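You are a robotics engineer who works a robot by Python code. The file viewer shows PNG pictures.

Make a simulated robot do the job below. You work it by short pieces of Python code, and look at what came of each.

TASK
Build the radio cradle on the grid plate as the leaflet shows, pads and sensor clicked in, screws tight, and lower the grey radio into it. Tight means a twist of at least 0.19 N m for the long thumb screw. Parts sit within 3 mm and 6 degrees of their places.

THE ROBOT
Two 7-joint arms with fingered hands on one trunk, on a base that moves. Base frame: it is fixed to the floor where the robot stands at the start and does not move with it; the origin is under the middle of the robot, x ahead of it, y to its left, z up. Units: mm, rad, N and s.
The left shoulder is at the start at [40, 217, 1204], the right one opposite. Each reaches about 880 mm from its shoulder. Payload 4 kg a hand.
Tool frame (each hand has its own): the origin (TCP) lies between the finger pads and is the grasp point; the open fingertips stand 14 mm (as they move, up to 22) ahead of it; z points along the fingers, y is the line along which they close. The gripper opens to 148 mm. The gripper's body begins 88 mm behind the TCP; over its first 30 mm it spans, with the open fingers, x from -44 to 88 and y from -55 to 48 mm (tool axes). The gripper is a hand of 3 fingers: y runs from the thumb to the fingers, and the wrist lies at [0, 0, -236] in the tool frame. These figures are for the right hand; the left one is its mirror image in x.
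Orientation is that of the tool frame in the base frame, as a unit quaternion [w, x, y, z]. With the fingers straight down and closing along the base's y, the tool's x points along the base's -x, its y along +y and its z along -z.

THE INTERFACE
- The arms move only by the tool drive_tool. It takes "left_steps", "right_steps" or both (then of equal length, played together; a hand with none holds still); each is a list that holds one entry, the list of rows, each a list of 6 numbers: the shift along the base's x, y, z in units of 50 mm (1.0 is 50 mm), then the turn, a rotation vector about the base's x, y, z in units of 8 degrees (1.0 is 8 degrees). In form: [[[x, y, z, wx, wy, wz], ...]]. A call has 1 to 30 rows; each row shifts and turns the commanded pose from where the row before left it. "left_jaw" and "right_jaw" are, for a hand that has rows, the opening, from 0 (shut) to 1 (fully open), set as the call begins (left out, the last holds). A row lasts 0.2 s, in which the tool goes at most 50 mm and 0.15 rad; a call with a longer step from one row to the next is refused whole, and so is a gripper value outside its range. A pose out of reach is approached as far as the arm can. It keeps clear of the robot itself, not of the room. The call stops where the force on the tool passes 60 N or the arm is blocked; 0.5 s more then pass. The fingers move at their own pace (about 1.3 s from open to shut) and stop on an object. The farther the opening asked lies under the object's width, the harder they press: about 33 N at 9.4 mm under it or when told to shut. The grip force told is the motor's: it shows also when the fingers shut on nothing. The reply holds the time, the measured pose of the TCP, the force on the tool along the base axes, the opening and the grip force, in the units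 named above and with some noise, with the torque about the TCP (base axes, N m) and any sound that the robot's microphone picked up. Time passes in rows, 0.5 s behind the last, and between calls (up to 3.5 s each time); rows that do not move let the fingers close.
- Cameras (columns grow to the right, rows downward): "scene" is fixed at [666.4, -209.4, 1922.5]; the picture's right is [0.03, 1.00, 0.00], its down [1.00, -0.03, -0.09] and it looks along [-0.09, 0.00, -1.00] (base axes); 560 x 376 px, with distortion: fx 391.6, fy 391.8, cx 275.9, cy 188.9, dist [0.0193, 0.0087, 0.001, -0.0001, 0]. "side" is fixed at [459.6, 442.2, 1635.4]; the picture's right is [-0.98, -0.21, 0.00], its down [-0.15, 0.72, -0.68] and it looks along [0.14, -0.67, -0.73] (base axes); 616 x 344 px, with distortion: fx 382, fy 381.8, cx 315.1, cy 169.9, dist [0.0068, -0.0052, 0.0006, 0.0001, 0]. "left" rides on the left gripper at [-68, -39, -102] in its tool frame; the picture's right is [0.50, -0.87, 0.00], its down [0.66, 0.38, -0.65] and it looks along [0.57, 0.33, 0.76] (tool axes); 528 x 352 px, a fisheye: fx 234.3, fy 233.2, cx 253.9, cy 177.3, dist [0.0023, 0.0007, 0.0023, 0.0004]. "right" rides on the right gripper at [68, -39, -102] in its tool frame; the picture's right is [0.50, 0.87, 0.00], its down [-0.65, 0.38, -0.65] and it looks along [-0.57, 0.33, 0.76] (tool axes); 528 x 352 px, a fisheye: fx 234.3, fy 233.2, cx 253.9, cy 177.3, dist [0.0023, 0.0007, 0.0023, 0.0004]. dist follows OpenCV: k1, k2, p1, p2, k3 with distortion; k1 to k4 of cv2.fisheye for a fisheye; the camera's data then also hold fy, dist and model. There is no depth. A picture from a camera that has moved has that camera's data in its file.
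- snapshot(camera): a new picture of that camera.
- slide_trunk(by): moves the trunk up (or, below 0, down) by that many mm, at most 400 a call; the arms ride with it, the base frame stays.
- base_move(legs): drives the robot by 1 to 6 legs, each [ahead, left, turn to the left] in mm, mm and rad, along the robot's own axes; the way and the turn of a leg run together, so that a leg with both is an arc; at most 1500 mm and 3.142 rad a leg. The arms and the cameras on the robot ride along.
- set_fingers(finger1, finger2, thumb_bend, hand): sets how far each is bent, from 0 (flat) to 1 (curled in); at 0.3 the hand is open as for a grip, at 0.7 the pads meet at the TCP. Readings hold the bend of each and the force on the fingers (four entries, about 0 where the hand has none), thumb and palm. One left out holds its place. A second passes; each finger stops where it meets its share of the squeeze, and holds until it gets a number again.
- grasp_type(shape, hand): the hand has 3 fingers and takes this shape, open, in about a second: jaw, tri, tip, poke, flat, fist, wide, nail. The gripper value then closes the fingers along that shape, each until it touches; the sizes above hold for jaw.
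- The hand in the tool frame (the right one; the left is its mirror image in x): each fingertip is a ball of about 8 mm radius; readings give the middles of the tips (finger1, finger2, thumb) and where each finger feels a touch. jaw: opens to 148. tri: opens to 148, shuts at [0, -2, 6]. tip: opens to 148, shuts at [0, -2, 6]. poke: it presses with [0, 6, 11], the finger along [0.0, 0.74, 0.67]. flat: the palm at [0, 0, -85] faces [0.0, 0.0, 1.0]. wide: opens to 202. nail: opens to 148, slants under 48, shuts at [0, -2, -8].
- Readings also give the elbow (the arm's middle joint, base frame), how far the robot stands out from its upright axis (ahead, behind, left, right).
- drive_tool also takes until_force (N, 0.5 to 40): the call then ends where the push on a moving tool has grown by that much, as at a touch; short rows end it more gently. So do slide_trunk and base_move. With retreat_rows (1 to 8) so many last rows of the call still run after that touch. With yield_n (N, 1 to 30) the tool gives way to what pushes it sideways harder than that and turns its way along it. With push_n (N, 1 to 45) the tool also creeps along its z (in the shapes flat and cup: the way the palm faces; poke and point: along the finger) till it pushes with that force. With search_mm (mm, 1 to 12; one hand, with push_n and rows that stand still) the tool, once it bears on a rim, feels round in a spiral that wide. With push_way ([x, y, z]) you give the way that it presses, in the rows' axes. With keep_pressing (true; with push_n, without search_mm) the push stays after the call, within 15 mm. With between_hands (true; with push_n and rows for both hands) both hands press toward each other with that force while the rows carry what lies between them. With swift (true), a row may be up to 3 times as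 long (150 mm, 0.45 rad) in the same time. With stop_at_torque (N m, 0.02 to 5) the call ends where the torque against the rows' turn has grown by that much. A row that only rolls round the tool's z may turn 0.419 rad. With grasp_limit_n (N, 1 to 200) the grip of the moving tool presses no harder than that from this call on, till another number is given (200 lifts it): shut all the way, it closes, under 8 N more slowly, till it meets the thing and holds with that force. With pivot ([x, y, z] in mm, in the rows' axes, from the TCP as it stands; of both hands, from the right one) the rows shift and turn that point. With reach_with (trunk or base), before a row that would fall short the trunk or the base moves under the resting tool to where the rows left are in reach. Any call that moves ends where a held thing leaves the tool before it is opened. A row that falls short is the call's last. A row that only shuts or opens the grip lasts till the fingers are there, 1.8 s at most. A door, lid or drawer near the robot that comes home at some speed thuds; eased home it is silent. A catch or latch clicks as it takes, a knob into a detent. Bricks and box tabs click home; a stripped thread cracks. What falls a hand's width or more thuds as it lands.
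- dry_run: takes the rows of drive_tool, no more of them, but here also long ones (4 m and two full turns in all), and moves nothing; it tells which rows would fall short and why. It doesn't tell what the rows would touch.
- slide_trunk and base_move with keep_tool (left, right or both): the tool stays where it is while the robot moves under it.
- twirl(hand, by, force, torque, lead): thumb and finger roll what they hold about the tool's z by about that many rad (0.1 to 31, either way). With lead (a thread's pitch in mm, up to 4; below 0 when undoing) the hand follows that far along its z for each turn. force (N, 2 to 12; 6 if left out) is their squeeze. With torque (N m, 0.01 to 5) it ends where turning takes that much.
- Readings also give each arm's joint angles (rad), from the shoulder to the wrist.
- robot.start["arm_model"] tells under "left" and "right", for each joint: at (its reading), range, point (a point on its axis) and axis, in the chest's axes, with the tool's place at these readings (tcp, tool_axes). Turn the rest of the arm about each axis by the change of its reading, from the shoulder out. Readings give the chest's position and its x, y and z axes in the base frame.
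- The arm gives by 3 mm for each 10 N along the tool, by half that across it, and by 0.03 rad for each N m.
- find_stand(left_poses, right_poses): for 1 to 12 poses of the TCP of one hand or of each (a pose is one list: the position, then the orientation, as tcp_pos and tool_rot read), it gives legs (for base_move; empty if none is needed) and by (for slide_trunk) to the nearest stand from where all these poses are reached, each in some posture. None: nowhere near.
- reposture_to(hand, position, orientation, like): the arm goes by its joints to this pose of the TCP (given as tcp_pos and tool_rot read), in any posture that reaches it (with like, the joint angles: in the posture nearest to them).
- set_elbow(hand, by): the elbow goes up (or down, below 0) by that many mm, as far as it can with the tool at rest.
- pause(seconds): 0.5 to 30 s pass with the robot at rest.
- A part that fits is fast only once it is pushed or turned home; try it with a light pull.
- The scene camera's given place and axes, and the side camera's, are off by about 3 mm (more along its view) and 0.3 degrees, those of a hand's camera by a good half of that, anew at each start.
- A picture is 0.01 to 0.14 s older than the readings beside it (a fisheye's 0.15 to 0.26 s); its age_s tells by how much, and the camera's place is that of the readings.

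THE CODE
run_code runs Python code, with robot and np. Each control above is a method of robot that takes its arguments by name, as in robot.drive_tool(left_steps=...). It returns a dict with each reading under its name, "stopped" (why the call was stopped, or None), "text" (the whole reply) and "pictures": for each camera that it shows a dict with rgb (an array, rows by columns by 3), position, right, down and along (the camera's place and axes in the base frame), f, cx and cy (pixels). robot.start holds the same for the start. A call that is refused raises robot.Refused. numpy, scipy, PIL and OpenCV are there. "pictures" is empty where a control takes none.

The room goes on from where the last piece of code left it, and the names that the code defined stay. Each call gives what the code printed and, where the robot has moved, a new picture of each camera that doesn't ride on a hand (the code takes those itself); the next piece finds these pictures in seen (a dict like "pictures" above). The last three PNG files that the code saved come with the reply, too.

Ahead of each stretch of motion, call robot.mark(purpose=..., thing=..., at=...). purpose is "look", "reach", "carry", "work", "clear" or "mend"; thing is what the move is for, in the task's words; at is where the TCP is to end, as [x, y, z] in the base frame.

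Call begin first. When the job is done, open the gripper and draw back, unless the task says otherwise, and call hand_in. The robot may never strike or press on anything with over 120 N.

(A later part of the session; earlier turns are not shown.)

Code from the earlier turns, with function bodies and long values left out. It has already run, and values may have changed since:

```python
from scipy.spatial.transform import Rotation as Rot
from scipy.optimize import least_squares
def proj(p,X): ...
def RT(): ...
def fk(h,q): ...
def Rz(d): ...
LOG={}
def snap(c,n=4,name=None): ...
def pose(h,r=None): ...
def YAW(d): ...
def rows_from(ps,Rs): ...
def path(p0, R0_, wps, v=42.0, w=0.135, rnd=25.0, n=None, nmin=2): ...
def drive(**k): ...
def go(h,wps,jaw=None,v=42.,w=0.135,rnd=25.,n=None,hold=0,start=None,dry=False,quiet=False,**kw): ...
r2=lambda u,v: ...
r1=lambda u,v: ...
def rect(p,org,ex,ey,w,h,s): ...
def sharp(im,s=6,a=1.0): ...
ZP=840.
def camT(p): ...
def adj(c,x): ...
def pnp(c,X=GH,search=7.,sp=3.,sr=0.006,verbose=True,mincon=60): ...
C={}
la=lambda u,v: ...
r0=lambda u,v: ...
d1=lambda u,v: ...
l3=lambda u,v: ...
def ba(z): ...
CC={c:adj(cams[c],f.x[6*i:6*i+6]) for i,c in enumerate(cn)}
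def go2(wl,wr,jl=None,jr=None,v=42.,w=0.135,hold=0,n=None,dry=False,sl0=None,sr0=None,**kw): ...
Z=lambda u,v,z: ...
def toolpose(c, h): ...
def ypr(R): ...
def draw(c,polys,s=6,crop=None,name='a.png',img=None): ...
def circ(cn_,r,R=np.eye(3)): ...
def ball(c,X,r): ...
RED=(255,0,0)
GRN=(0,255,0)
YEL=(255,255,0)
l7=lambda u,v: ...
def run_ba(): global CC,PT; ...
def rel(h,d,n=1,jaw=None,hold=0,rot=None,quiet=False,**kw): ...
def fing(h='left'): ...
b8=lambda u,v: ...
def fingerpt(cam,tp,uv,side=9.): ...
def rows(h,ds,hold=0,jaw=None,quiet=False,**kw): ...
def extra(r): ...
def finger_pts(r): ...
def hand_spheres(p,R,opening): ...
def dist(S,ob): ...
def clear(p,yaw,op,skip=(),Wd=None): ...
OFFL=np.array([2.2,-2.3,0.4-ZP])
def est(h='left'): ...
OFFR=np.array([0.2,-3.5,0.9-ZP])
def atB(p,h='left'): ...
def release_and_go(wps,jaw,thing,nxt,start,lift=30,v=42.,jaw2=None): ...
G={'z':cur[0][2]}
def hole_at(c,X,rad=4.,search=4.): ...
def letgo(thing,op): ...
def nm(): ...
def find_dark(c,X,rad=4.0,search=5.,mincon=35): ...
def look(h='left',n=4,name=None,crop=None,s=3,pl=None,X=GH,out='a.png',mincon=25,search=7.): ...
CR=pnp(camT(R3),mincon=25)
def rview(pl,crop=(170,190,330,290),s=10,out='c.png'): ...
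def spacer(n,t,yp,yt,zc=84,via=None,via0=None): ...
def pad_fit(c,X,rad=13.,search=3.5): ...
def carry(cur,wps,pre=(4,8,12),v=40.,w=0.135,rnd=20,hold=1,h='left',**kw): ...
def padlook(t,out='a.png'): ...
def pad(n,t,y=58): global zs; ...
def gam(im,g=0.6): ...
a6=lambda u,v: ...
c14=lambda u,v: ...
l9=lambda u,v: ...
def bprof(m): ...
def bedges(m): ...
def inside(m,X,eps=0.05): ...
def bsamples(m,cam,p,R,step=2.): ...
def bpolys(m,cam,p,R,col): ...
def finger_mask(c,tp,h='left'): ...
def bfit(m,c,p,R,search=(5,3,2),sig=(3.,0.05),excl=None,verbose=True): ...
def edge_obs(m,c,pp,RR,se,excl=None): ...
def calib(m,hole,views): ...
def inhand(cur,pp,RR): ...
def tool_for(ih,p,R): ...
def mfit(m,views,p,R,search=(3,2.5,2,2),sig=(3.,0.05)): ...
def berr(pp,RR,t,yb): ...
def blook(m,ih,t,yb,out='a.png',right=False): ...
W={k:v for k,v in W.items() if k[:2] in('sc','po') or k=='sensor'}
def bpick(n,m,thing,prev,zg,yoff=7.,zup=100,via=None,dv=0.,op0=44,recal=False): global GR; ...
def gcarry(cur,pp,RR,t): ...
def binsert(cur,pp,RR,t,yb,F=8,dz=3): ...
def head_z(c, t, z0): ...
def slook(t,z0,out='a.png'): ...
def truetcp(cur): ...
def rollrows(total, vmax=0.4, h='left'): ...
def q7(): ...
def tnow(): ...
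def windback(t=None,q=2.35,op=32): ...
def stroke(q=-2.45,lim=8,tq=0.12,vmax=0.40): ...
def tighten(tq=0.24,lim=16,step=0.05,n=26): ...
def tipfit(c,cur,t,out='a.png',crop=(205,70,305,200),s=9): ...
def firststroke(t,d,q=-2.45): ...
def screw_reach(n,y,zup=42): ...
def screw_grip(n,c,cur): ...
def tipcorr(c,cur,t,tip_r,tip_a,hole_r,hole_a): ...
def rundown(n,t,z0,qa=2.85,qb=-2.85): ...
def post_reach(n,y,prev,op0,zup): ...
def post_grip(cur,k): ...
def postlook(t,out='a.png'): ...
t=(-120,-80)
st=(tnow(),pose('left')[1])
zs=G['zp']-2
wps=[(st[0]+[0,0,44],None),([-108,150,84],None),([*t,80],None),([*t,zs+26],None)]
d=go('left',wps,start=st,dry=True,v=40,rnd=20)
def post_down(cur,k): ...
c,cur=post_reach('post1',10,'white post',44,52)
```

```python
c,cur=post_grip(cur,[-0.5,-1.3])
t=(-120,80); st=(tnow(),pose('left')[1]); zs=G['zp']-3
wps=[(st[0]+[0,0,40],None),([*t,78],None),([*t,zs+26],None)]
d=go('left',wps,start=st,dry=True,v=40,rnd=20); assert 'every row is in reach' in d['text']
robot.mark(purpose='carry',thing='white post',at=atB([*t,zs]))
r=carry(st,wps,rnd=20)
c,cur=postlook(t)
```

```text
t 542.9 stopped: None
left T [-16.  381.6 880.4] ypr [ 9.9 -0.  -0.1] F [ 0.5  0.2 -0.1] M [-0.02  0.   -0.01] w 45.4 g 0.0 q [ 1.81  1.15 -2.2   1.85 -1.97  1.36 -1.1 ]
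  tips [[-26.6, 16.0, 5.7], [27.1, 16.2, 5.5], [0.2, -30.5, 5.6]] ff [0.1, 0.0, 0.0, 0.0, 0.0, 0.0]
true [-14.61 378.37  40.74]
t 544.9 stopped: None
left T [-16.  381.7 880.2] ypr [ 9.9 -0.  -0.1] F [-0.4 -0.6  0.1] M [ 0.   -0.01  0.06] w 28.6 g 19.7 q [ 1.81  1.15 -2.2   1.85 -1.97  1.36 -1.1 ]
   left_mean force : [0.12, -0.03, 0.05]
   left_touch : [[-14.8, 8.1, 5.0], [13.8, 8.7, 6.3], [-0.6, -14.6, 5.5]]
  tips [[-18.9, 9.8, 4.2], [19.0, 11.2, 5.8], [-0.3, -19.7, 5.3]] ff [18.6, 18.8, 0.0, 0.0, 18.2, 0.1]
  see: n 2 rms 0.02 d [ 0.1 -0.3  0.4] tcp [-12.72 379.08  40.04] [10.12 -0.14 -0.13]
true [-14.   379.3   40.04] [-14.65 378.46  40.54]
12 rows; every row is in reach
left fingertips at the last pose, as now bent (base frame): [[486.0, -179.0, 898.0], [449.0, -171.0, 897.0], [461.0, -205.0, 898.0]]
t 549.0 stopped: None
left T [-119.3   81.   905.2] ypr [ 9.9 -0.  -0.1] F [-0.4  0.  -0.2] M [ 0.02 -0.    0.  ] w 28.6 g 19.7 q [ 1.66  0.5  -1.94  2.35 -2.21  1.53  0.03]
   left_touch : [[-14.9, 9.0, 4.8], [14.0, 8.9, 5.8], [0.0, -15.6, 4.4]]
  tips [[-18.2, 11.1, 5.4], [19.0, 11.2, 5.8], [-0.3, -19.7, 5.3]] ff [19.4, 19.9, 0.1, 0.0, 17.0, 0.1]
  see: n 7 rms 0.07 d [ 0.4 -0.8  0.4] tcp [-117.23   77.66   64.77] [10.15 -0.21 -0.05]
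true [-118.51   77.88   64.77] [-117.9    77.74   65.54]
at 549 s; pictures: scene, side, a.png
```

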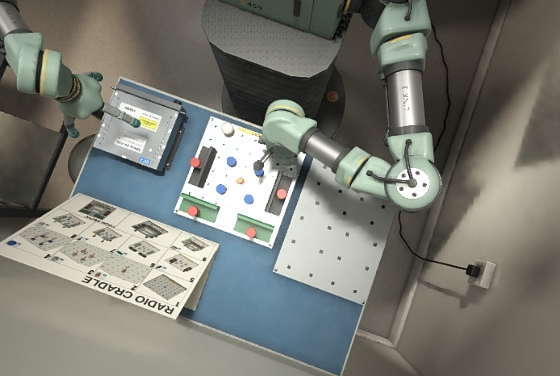

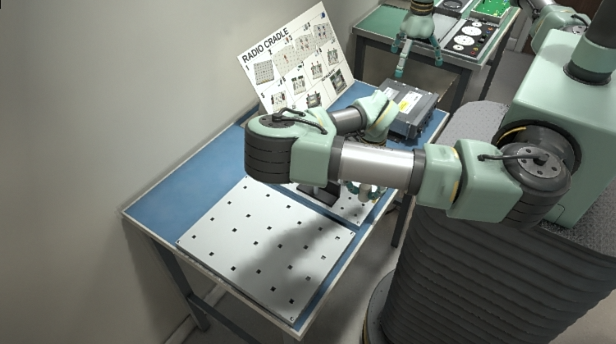

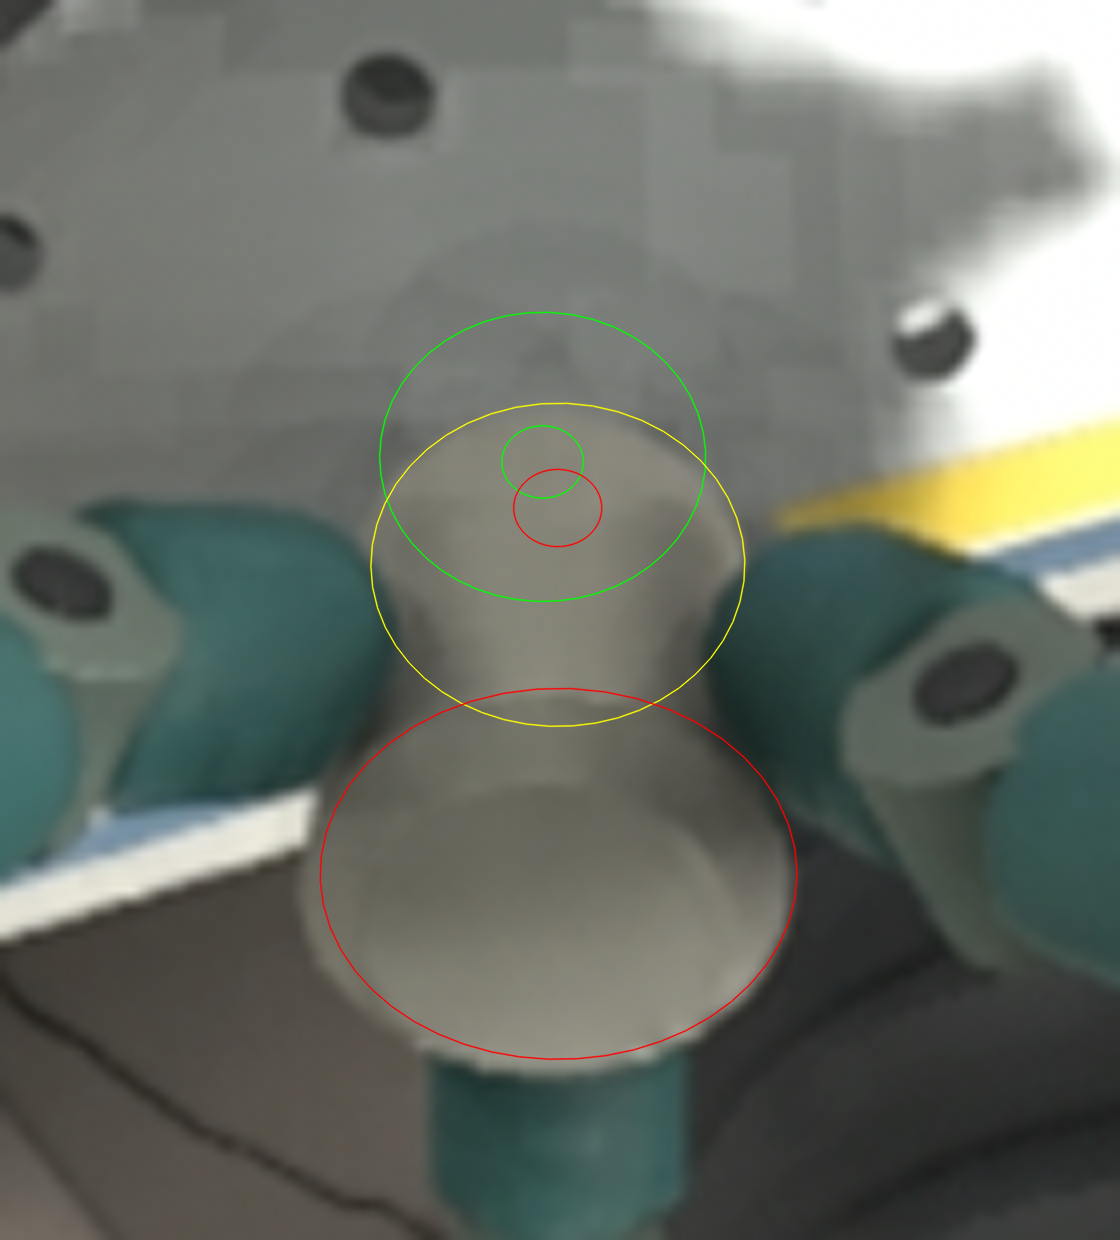

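```python
r=post_down(cur,[-0.9,1.0])
c,cur=postlook(t)
```

```text
t 552.4 stopped: stopped in row 14 (left hand): the force on the tool changed by as much as was asked; the commanded pose now lies on the row's line, as far along as the tool got
left T [-120.    81.8  877.4] ypr [ 9.9 -0.1  0. ] F [-1.1  0.1  1.6] M [0.05 0.05 0.03] w 28.7 g 20.6 q [ 1.6   0.49 -1.98  2.33 -2.28  1.51  0.04]
   left_touch : [[-14.0, 8.8, 4.7], [14.0, 10.4, 5.3], [0.4, -14.8, 4.3]]
   stopped in row 14 (left hand) : the force on the tool changed by as much as was asked; the commanded pose now lies on the row's line, as far along as the tool got
  tips [[-18.5, 10.8, 6.6], [19.0, 11.2, 5.8], [0.0, -19.1, 3.5]] ff [19.5, 21.2, 0.0, 0.0, 16.5, 0.0]
[-118.64   78.52   37.74] seat at 37.29305560805243
  see: n 7 rms 0.18 d [ 1.7 -1.   0.2] tcp [-117.79   79.15   36.87] [10.15 -0.06 -0.02]
true [-119.07   79.38   36.87] [-118.64   78.52   37.74]
at 552 s; pictures: scene, side, a.png
```

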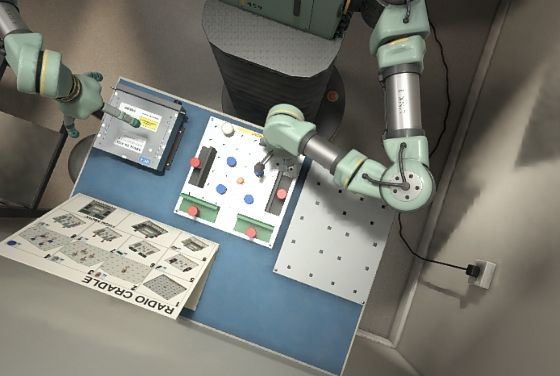

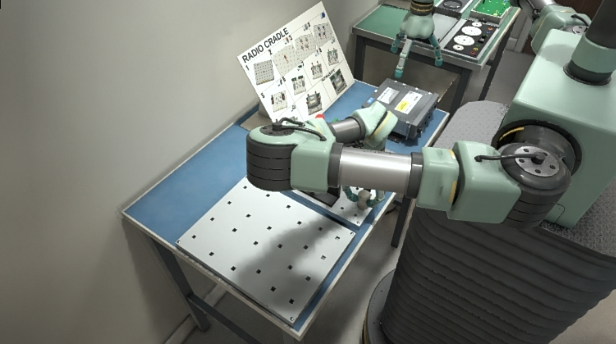

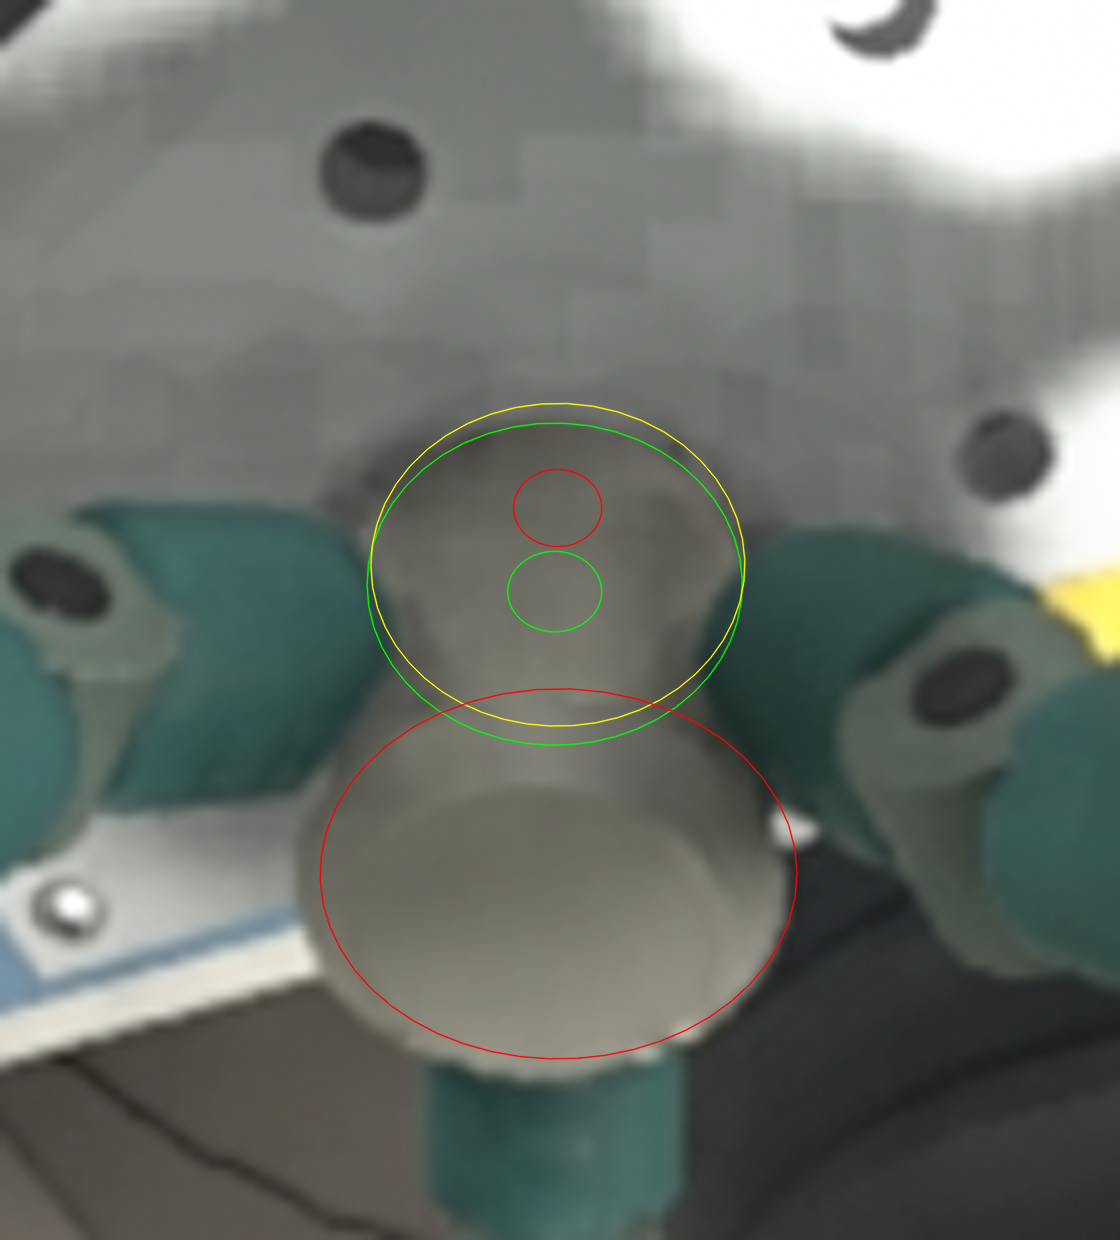

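```python
print([k for k in LOG if not k.startswith('L')], [k for k in C if not k.startswith('L')])
p=snap('right',10,'R9'); cr=dict(CR); cr['rgb']=p['rgb']; C['R9']=cr
draw(cr,[],3,(40,0,480,352),'a.png',img=gam(cr['rgb'],0.8))
c=C['RS1']; draw(c,[],6,(30,90,250,300),'b.png',img=gam(c['rgb'],0.6))
p=snap('side',10,'S9'); cs=dict(CC['S']); cs['rgb']=p['rgb']; C['S9']=cs
p=snap('scene',10,'D9'); cd=dict(CC['D']); cd['rgb']=p['rgb']; C['D9']=cd
draw(cd,[],10,(75,75,205,190),'c.png')
for k in C:
    if not k.startswith('L'): print(k,C[k]['position'].round(0))
```

```text
['R1', 'D1', 'S1', 'R2', 'R3', 'RS1'] ['R0', 'R1', 'D0', 'D1', 'S0', 'S1', 'R3', 'RS1']
R0 [-220.  -30.  361.]
R1 [-119. -276.  361.]
D0 [-356.  661.  795.]
D1 [-356.  663.  795.]
S0 [  85.  137. 1078.]
S1 [  85.  138. 1075.]
R3 [ -32. -419.  283.]
RS1 [-53. -59. 179.]
R9 [ -32. -419.  283.]
S9 [  84.  134. 1077.]
D9 [-356.  661.  790.]
at 552 s; pictures: a.png, b.png, c.png
```

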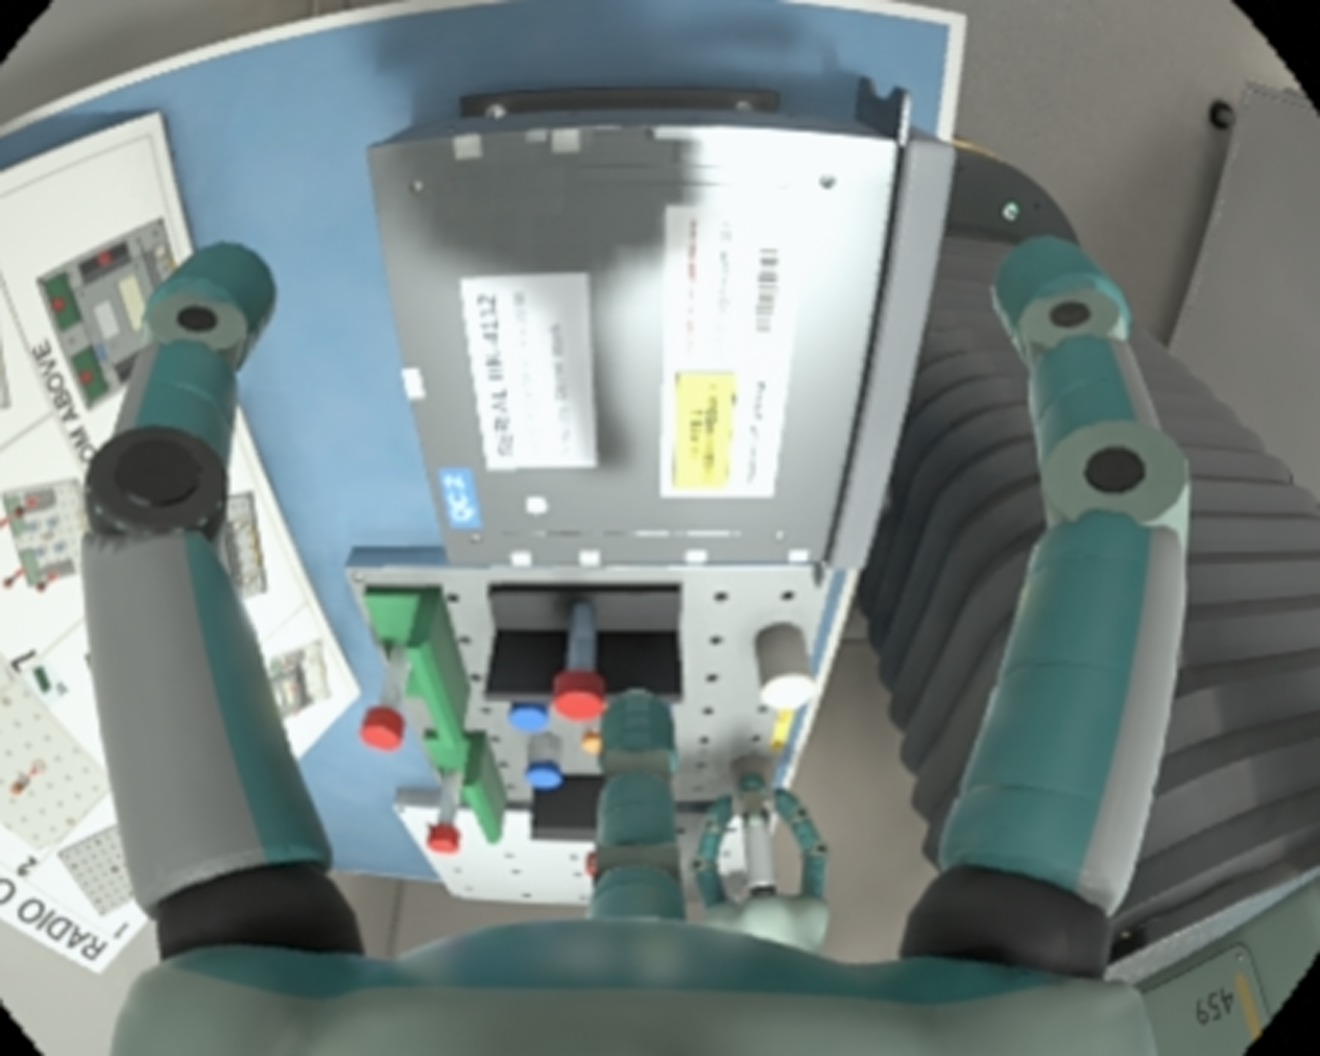

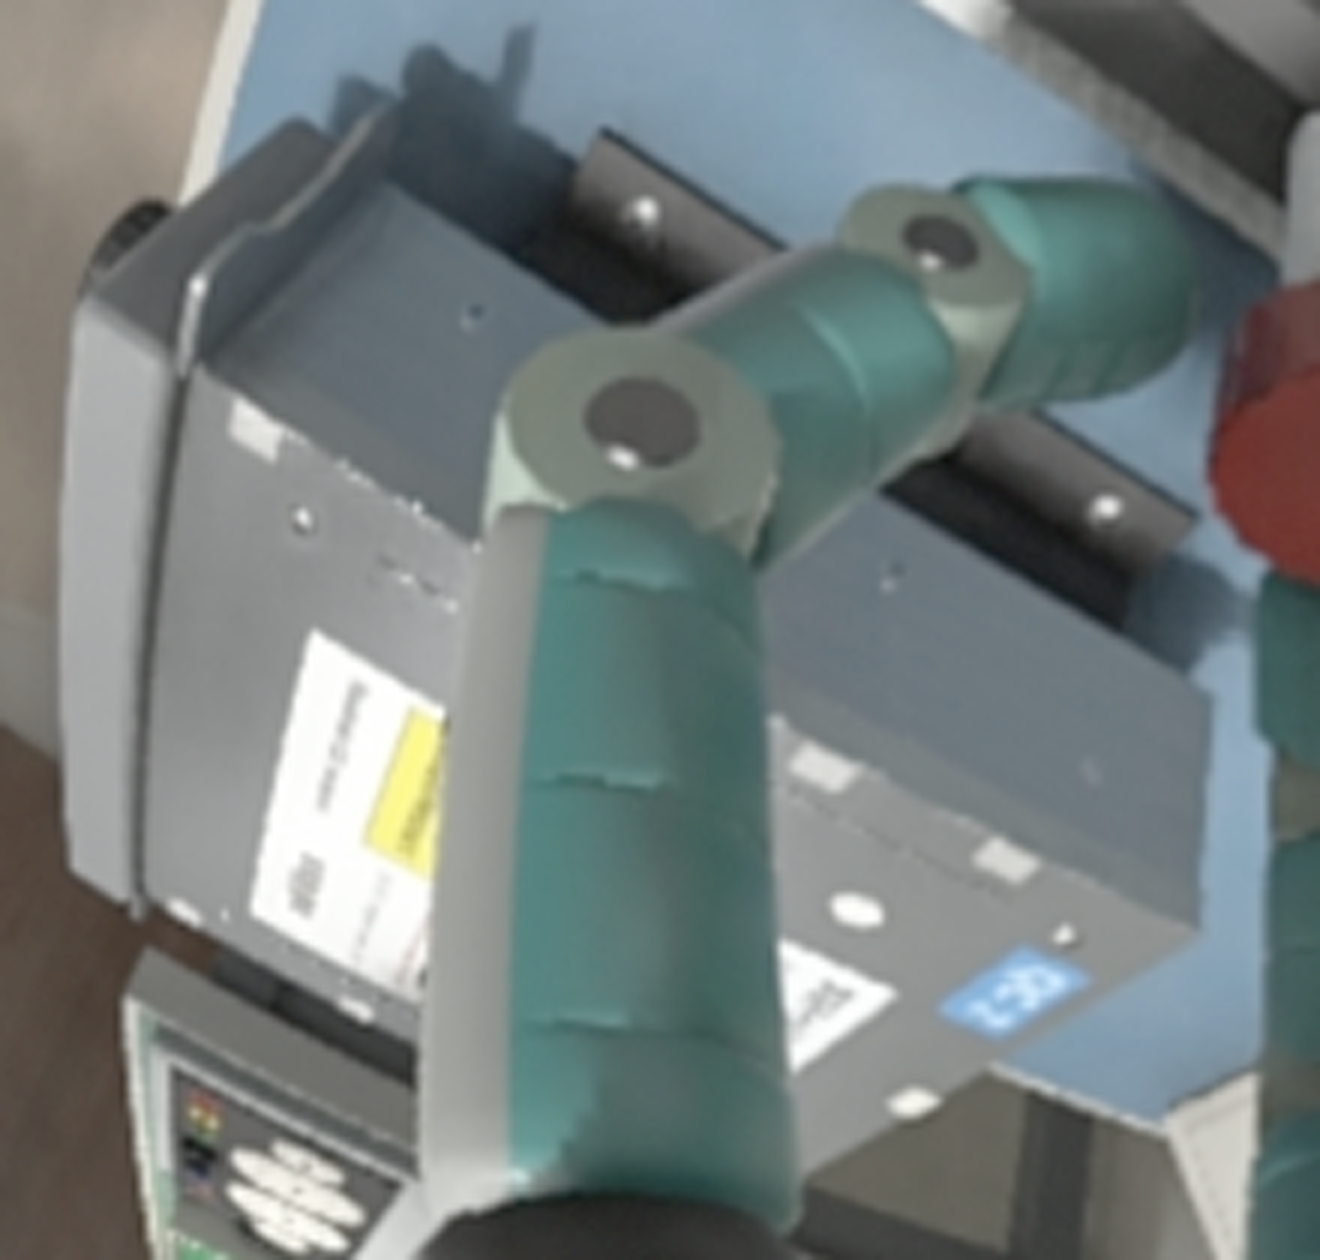

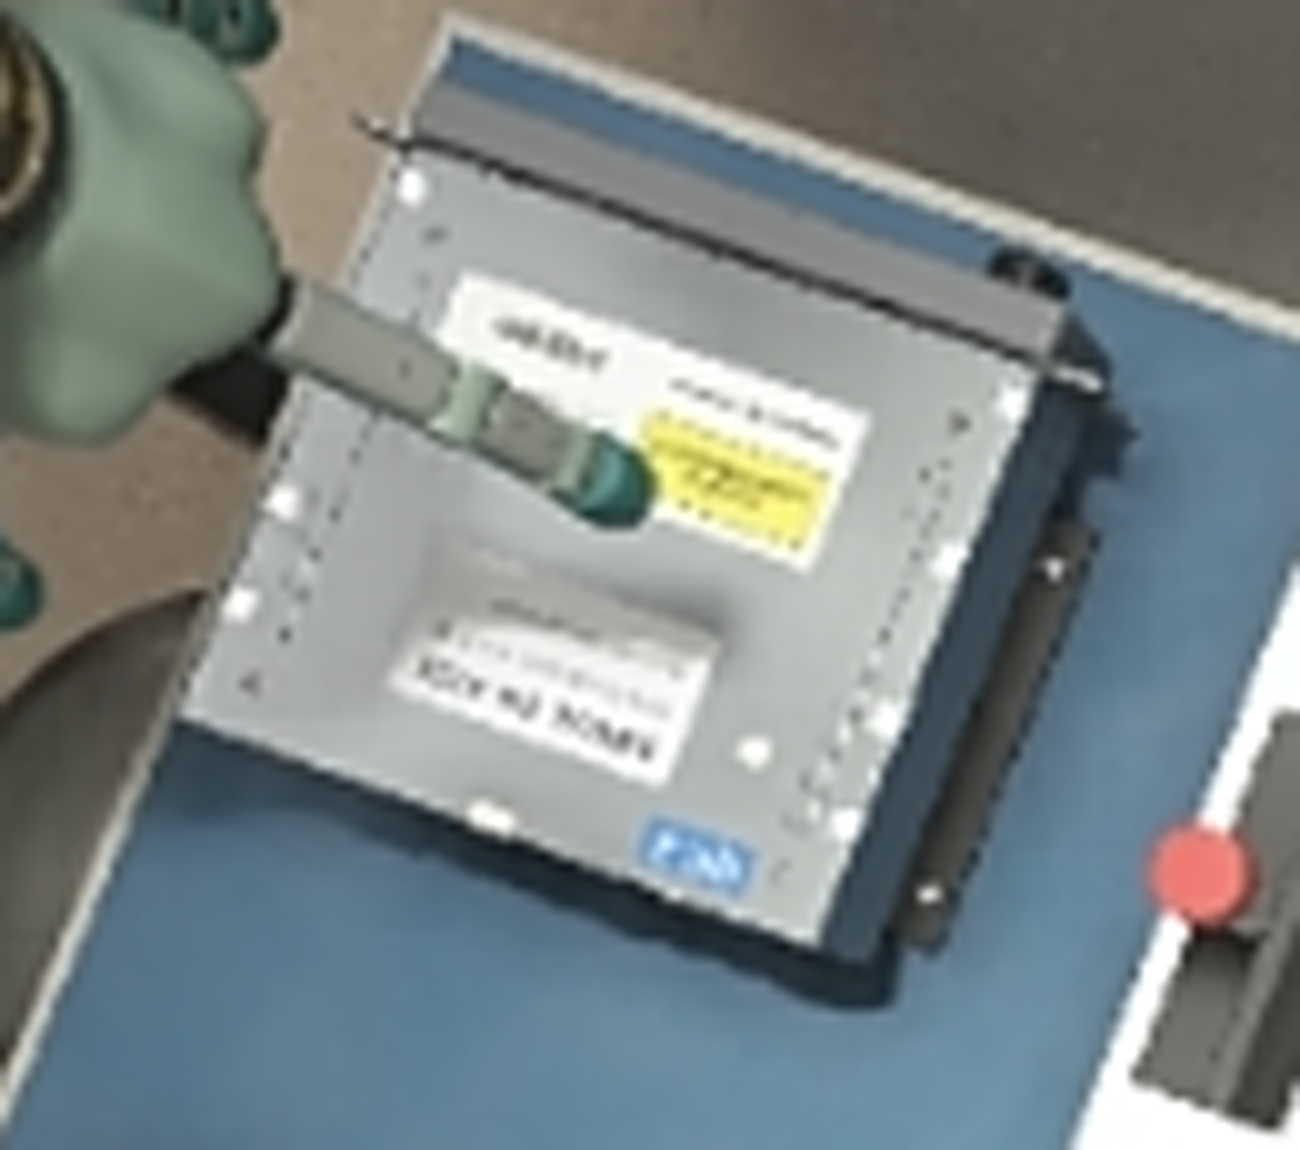

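```python
C['S9']=dict(CC['S']); C['S9']['rgb']=LOG['D9']['rgb']; C['D9']=dict(CC['D']); C['D9']['rgb']=LOG['S9']['rgb']
def px(u,v,x0,y0,s): return np.array([(u+.5)/s-.5+x0,(v+.5)/s-.5+y0])
# radio frame: origin at body's back-bottom middle; x along U (negative to the front)
def rad_pt(q,key):
    U,V,zb,yaw,Wd,Dp,H,Fd,Fw,Ew=q
    P={'TLB':(0,Wd/2,H),'BLB':(0,Wd/2,0),'TLF':(-Dp,Wd/2,H),'BLF':(-Dp,Wd/2,0),'TRF':(-Dp,-Wd/2,H),'TRB':(0,-Wd/2,H),'BRB':(0,-Wd/2,0),
       'fTL':(-Fd,Fw/2,H),'fBL':(-Fd,Fw/2,0),'fTR':(-Fd,-Fw/2,H)}[key]
    return np.array([U,V,zb])+Rz(yaw)@np.array(P,float)
ob=[('RS1',k,px(u,v,30,90,6)) for k,u,v in [('TLB',1198,928),('BLB',1214,692),('TLF',200,366),('BLF',385,180),('TRF',147,895),('fTL',82,295),('fBL',300,118),('fTR',72,865)]]
ob+=[('R9',k,px(u,v,40,0,3)) for k,u,v in [('TRB',371,148),('TRF',897,138),('TLB',448,561),('TLF',822,565),('fTR',955,143),('fTL',860,568)]]
ob+=[('S9',k,px(u,v,75,75,10)) for k,u,v in [('TRB',177,717),('TLB',820,948),('TLF',1042,372),('TRF',400,148)]]
f=least_squares(lambda q:np.concatenate([proj(C[c_],rad_pt(q,k))[0]-uv for c_,k,uv in ob]),[51,-300,15,0,179,163,50,183,179,190],loss='soft_l1')
print(f.x.round(2)); 
for o,e in zip(ob,f.fun.reshape(-1,2)): print(o[0],o[1],e.round(2))
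QR=f.x
```

```text
[  49.98 -299.21   17.28   -0.03  179.52  161.28   49.49  180.33  181.78  190.  ]
RS1 TLB [-0.27  1.19]
RS1 BLB [0.59 0.12]
RS1 TLF [-0.82  0.88]
RS1 BLF [-0.18 -0.42]
RS1 TRF [0.01 0.1 ]
RS1 fTL [ 1.18 -0.82]
RS1 fBL [-1.2  -1.49]
RS1 fTR [ 1.16 -1.7 ]
R9 TRB [-0.69 -1.24]
R9 TRF [-0.7   0.62]
R9 TLB [1.31 1.88]
R9 TLF [-0.78 -0.29]
R9 fTR [-1.36  0.48]
R9 fTL [ 0.03 -0.9 ]
S9 TRB [-1.27 -1.96]
S9 TLB [-1.15 -1.5 ]
S9 TLF [-0.58 -0.83]
S9 TRF [ 0.05 -1.51]
at 552 s; pictures: none, as the robot has not moved
```

```python
def seg(a,b,n=20): return np.linspace(a,b,n)
def boxlines(x0,x1,y0,y1,z0,z1):
    L=[]
    for y in (y0,y1):
        for z in (z0,z1): L.append(seg([x0,y,z],[x1,y,z]))
    for x in (x0,x1):
        for z in (z0,z1): L.append(seg([x,y0,z],[x,y1,z]))
        for y in (y0,y1): L.append(seg([x,y,z0],[x,y,z1]))
    return L
def radpl(q,col=None):
    U,V,zb,yaw,Wd,Dp,H,Fd,Fw,Ew=q; T=lambda X:np.array([U,V,zb])+X@Rz(yaw).T
    return [(T(l),col or GRN) for l in boxlines(-Dp,0,-Wd/2,Wd/2,0,H)]+[(T(l),col or YEL) for l in boxlines(-Fd,-Dp-2,-Fw/2,Fw/2,0,H)]
c=C['R9']; c2=pnp(c,mincon=25,search=5.,sp=1.5,sr=0.004); print(c2['position']); 
draw(c2,radpl(QR),6,(150,15,370,205),'a.png',img=gam(c['rgb'],0.8))
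c=C['RS1']; draw(c,radpl(QR),6,(30,90,250,300),'b.png',img=gam(c['rgb'],0.6))
c=C['R1']; uv=proj(c,np.array([[-30,-300,50]]))[0]; print(uv); draw(c,radpl(QR),2,None,'c.png',img=gam(c['rgb'],0.7))
```

```text
n 8 rms 0.09 dpos [-0.28 -0.39  0.24] drot deg [-0.07 -0.04 -0.  ]
[ -32.62 -419.49  283.46]
[203.49  60.94]
at 552 s; pictures: a.png, b.png, c.png
```

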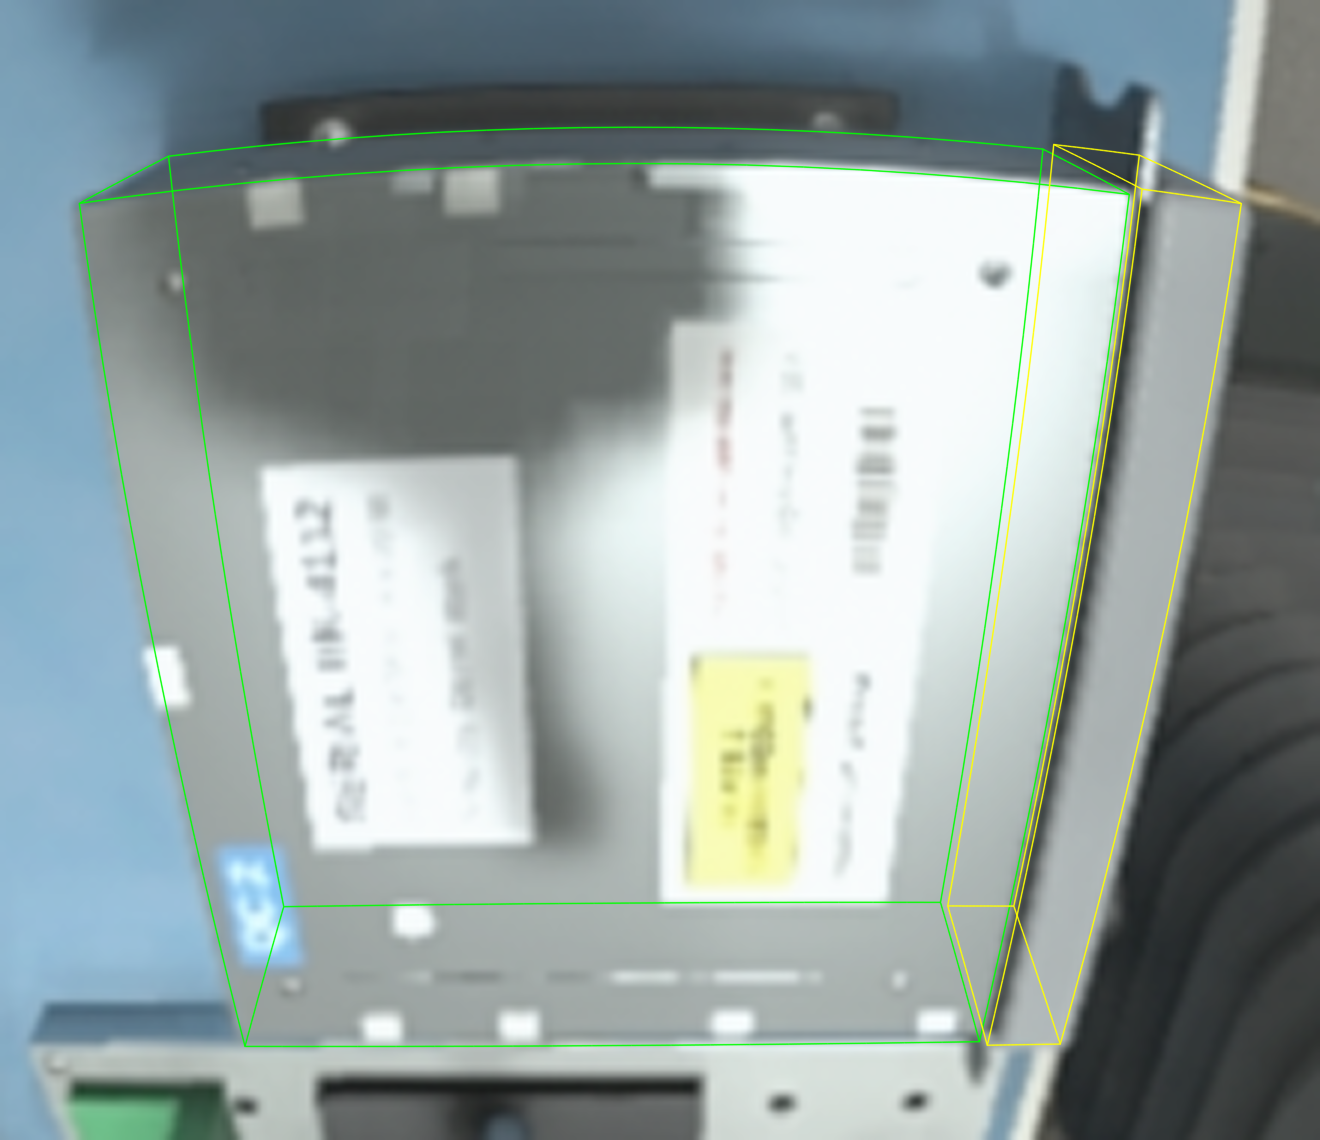

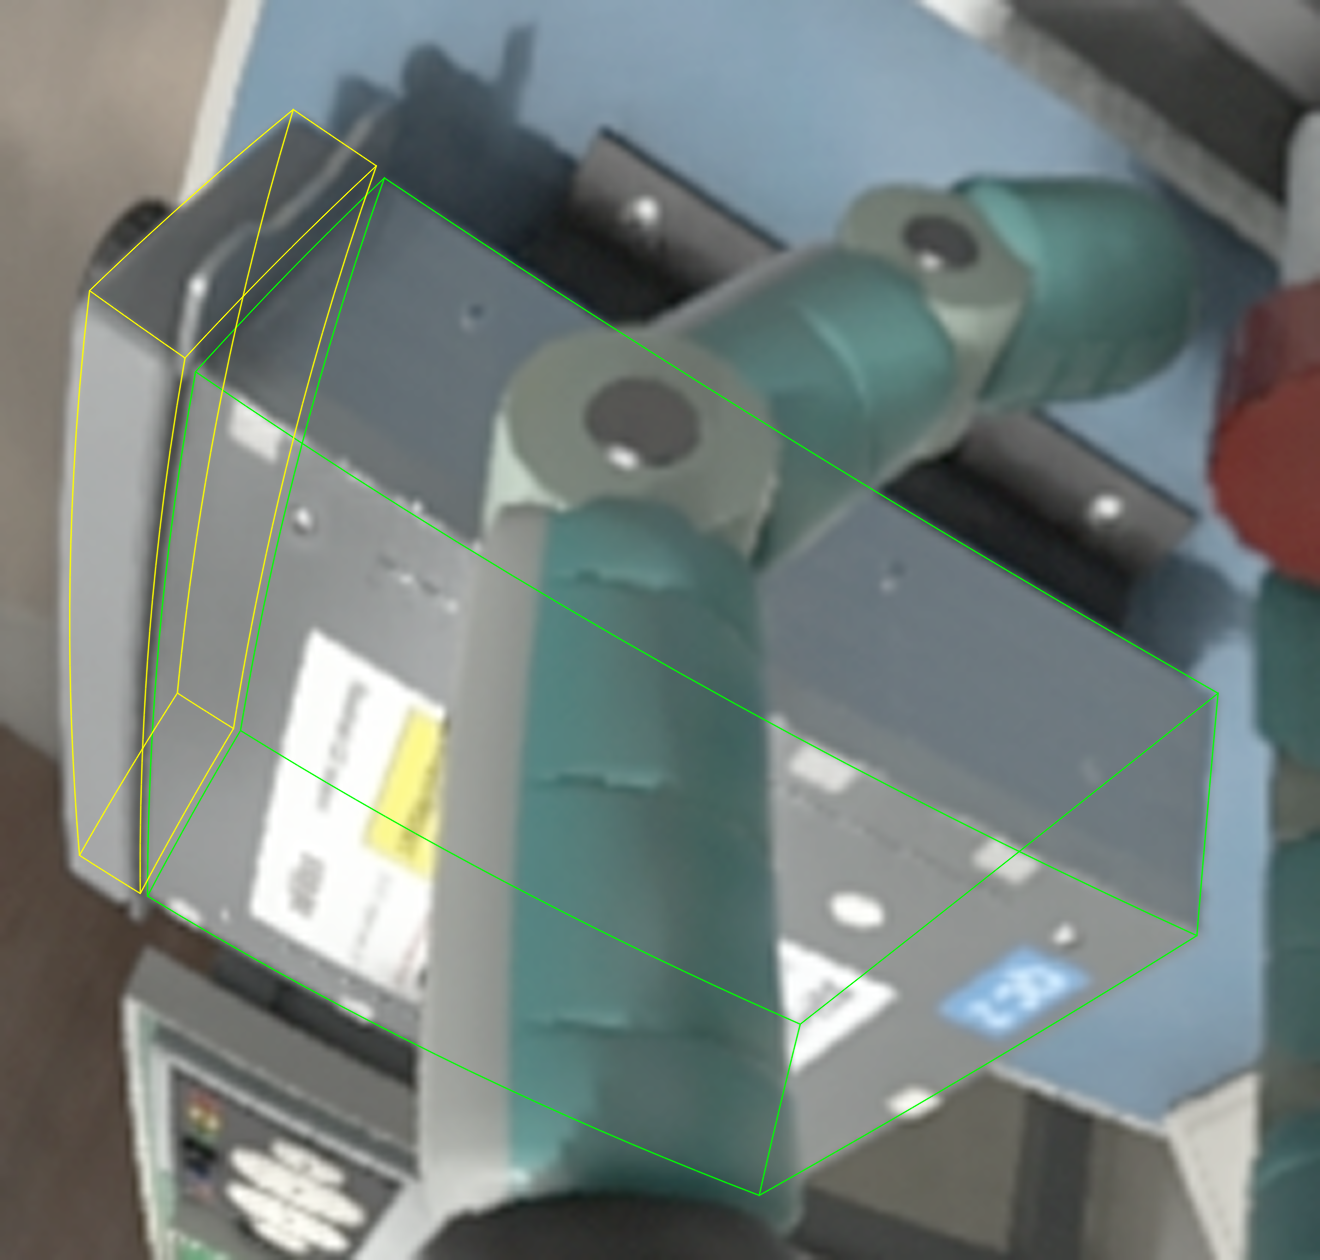

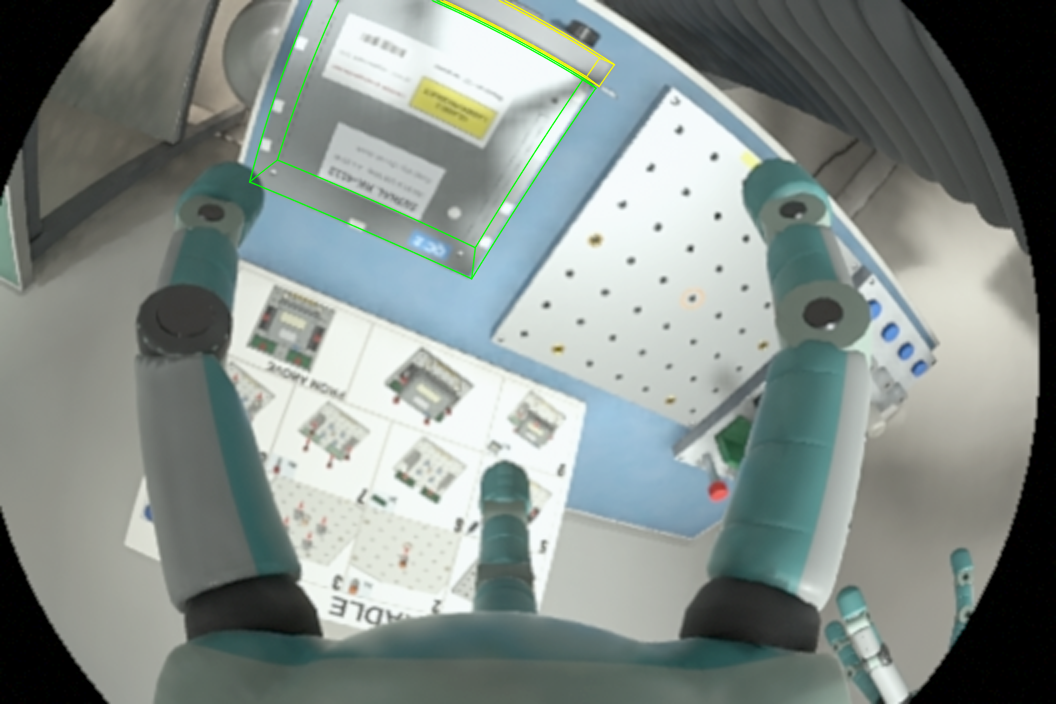

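```python
print(W)
def Rx(d): return Rot.from_euler('x',d,degrees=True).as_matrix()
TH=32; RF=48.
RL=Rx(-TH)@YAW(0); RR_=Rx(TH)@YAW(180); mid=np.array([0,RF/2,6])
def grasp_poses(Uc,Vc,ztop,gap):
    a=np.array([Uc,Vc+89.5+8+gap,ztop-11])-RL@mid; b=np.array([Uc,Vc-89.5-8-gap,ztop-11])-RR_@mid
    return a,b
gl,gr=grasp_poses(-35,-299.5,67,9); print(gl,gr)
pl_,pr_=grasp_poses(-4,0,83,-1); print(pl_,pr_)
```

```text
{'post0': ('c', np.float64(-15.008584349426478), np.float64(218.98879465838286), 16, 46), 'post1': ('c', np.float64(-14.89878613275743), np.float64(378.593033782579), 16, 46), 'sc0': ('c', np.float64(173.99009751245376), np.float64(206.00276918168208), 13.5, 67), 'sc1': ('c', np.float64(174.01271182964683), np.float64(268.8444124504441), 13.5, 67), 'sc2': ('c', np.float64(174.08831236534502), np.float64(331.4310576120243), 13.5, 67), 'sc3': ('c', np.float64(173.86121618932367), np.float64(394.2449262537238), 13.5, 67), 'sensor': ('c', 0, 0, 9, 27), 'pad-40-40': ('c', -40, -40, 13, 33), 'pad-4040': ('c', -40, 40, 13, 33), 'pad40-40': ('c', 40, -40, 13, 33), 'pad4040': ('c', 40, 40, 13, 33), 'bkL': ('b', -56, 56, 91, 103, 58), 'bkR': ('b', -56, 56, -103, -91, 58), 'bkLf': ('b', -56, 56, 91, 134, 10), 'bkRf': ('b', -56, 56, -134, -91, 10)}
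[ -35.   -210.17   73.81] [ -35.   -388.83   73.81]
[-4.   79.33 89.81] [ -4.   -79.33  89.81]
at 552 s; pictures: none, as the robot has not moved
```

```python
W2={'bkL':W['bkL'],'bkR':W['bkR'],'bkLf':W['bkLf'],'bkRf':W['bkRf'],'sL':('c',0,120,13,77.5),'sR':('c',0,-120,13,77.5),'s2':('c',120,80,13,77.5),'s3':('c',120,-80,13,77.5),
    'pL':('c',-120,80,16.5,47),'pR':('c',-120,-80,16.5,47),'gL':('b',85,97,22,138,51),'gR':('b',85,97,-138,-22,51)}
def radobs(dU,dV,dz): return {'radio':('b',-111.5+dU,50+dU,-389+dV,-210+dV,67+dz),'ears':('b',-114+dU,-111+dU,-403+dV,-196+dV,68+dz)}
def cl(p,R,op,Wd):
    S=hand_spheres(np.array(p,float),R,op); return {k:round(float(dist(S,o)),1) for k,o in Wd.items() if dist(S,o)<30}
print('pick L',cl(gl,RL,80,{**W2,**radobs(0,0,0)})); print('pick R',cl(gr,RR_,80,{**W2,**radobs(0,0,0)}))
print('place L',cl(pl_,RL,80,{**W2,**radobs(31,299.5,16)})); print('place R',cl(pr_,RR_,80,{**W2,**radobs(31,299.5,16)}))
print('release L',cl(pl_+[0,9,0],RL,80,{**W2,**radobs(31,299.5,16)}))
S=hand_spheres(pl_,RL,80); print('thumb min V',(S[62:,1]-S[62:,3]).min(),'min z',(S[62:,2]-S[62:,3]).min())
sl=(tnow(),pose('left')[1]); sr=est('right'); sr=(sr[0]-[0,0,ZP],sr[1]); print(sl[0],sr[0])
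wl=[(sl[0]+[0,0,60],None),(gl+[0,0,60],RL),(gl,None),(gl+[0,-10,72],None),(pl_+[0,0,56],None),(pl_,None)]
wr=[(sr[0]+[0,0,1],None),(gr+[0,0,60],RR_),(gr,None),(gr+[0,10,72],None),(pr_+[0,0,56],None),(pr_,None)]
def dry2(wl,wr,sl,sr,sub=3):
    rl=[];rr=[]; a=sl;b=sr
    for (p,R),(q,Q) in zip(wl,wr):
        R=a[1] if R is None else R; Q=b[1] if Q is None else Q
        for k in range(sub):
            rl.append([*map(float,RT()@(p-a[0])/50/sub),*map(float,RT()@Rot.from_matrix(R@a[1].T).as_rotvec()/np.radians(8)/sub)])
            rr.append([*map(float,RT()@(q-b[0])/50/sub),*map(float,RT()@Rot.from_matrix(Q@b[1].T).as_rotvec()/np.radians(8)/sub)])
        a=(p,R);b=(q,Q)
    return robot.dry_run(left_steps=[rl],right_steps=[rr])
d=dry2(wl,wr,sl,sr,4); print(d['text'])
```

```text
pick L {'sR': 24.5, 'radio': 8.3, 'ears': 22.2}
pick R {'radio': 8.3, 'ears': 22.2}
place L {'bkL': 5.3, 'sL': 21.0, 'radio': -1.7, 'ears': 18.5}
place R {'bkR': 5.3, 'sR': 21.0, 'radio': -1.7, 'ears': 18.5}
release L {'bkL': 5.5, 'sL': 18.3, 'radio': 7.3, 'ears': 21.7}
thumb min V 26.74053707673733 min z 101.45418702479076
[-118.64   78.52   37.74] [ -31.98 -341.37 -656.6 ]
right hand would fall short: row 7, 8, 9, 10, 11, 12, 13, 14, 15, 16, 17, 18, 19, 20, 21, 22, 23, 24 (row 7: joint 3, 6 at its end (1 is at the shoulder); short by 144.0 mm and 0.384 rad; no clear posture reaches the last pose from here; with reach_with the robot looks for a place from which the rows are in reach)
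left fingertips at the last pose, as now bent (base frame): [[591.0, -227.0, 917.0], [556.0, -213.0, 917.0], [565.0, -243.0, 935.0]]
right fingertips at the last pose, as now bent (base frame): [[568.0, -430.0, 1741.0], [436.0, -378.0, 1741.0], [540.0, -307.0, 1807.0]]
at 552 s; pictures: scene, side
```

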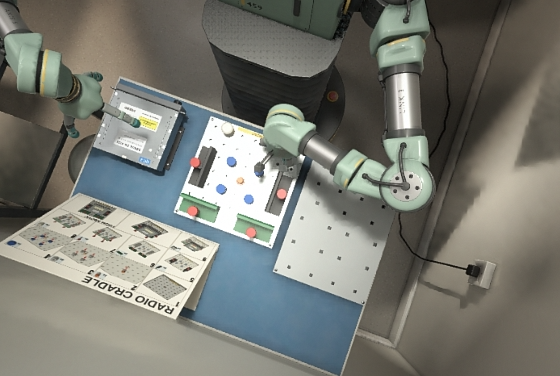

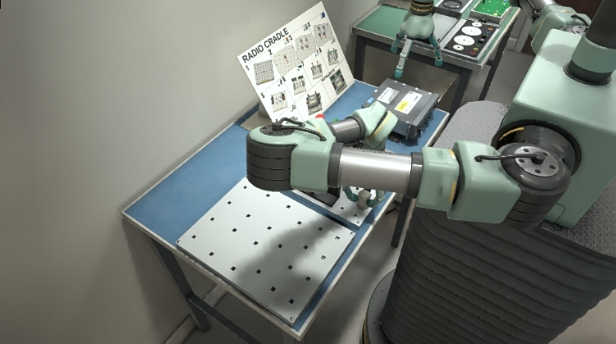

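```python
sr=est('right'); print(sr[0],OFFR,OFFL)
wr=[(sr[0]+[0,0,1],None),(gr+[0,0,60],RR_),(gr,None),(gr+[0,10,72],None),(pr_+[0,0,56],None),(pr_,None)]
d=dry2(wl,wr,sl,sr,4); print(d['text'])
```

```text
[ -31.98 -341.37  183.4 ] [   0.2   -3.5 -839.1] [   2.2   -2.3 -839.6]
every row is in reach
left fingertips at the last pose, as now bent (base frame): [[591.0, -227.0, 917.0], [556.0, -213.0, 917.0], [565.0, -243.0, 935.0]]
right fingertips at the last pose, as now bent (base frame): [[568.0, -430.0, 901.0], [436.0, -378.0, 901.0], [540.0, -307.0, 967.0]]
at 552 s; pictures: scene, side
```

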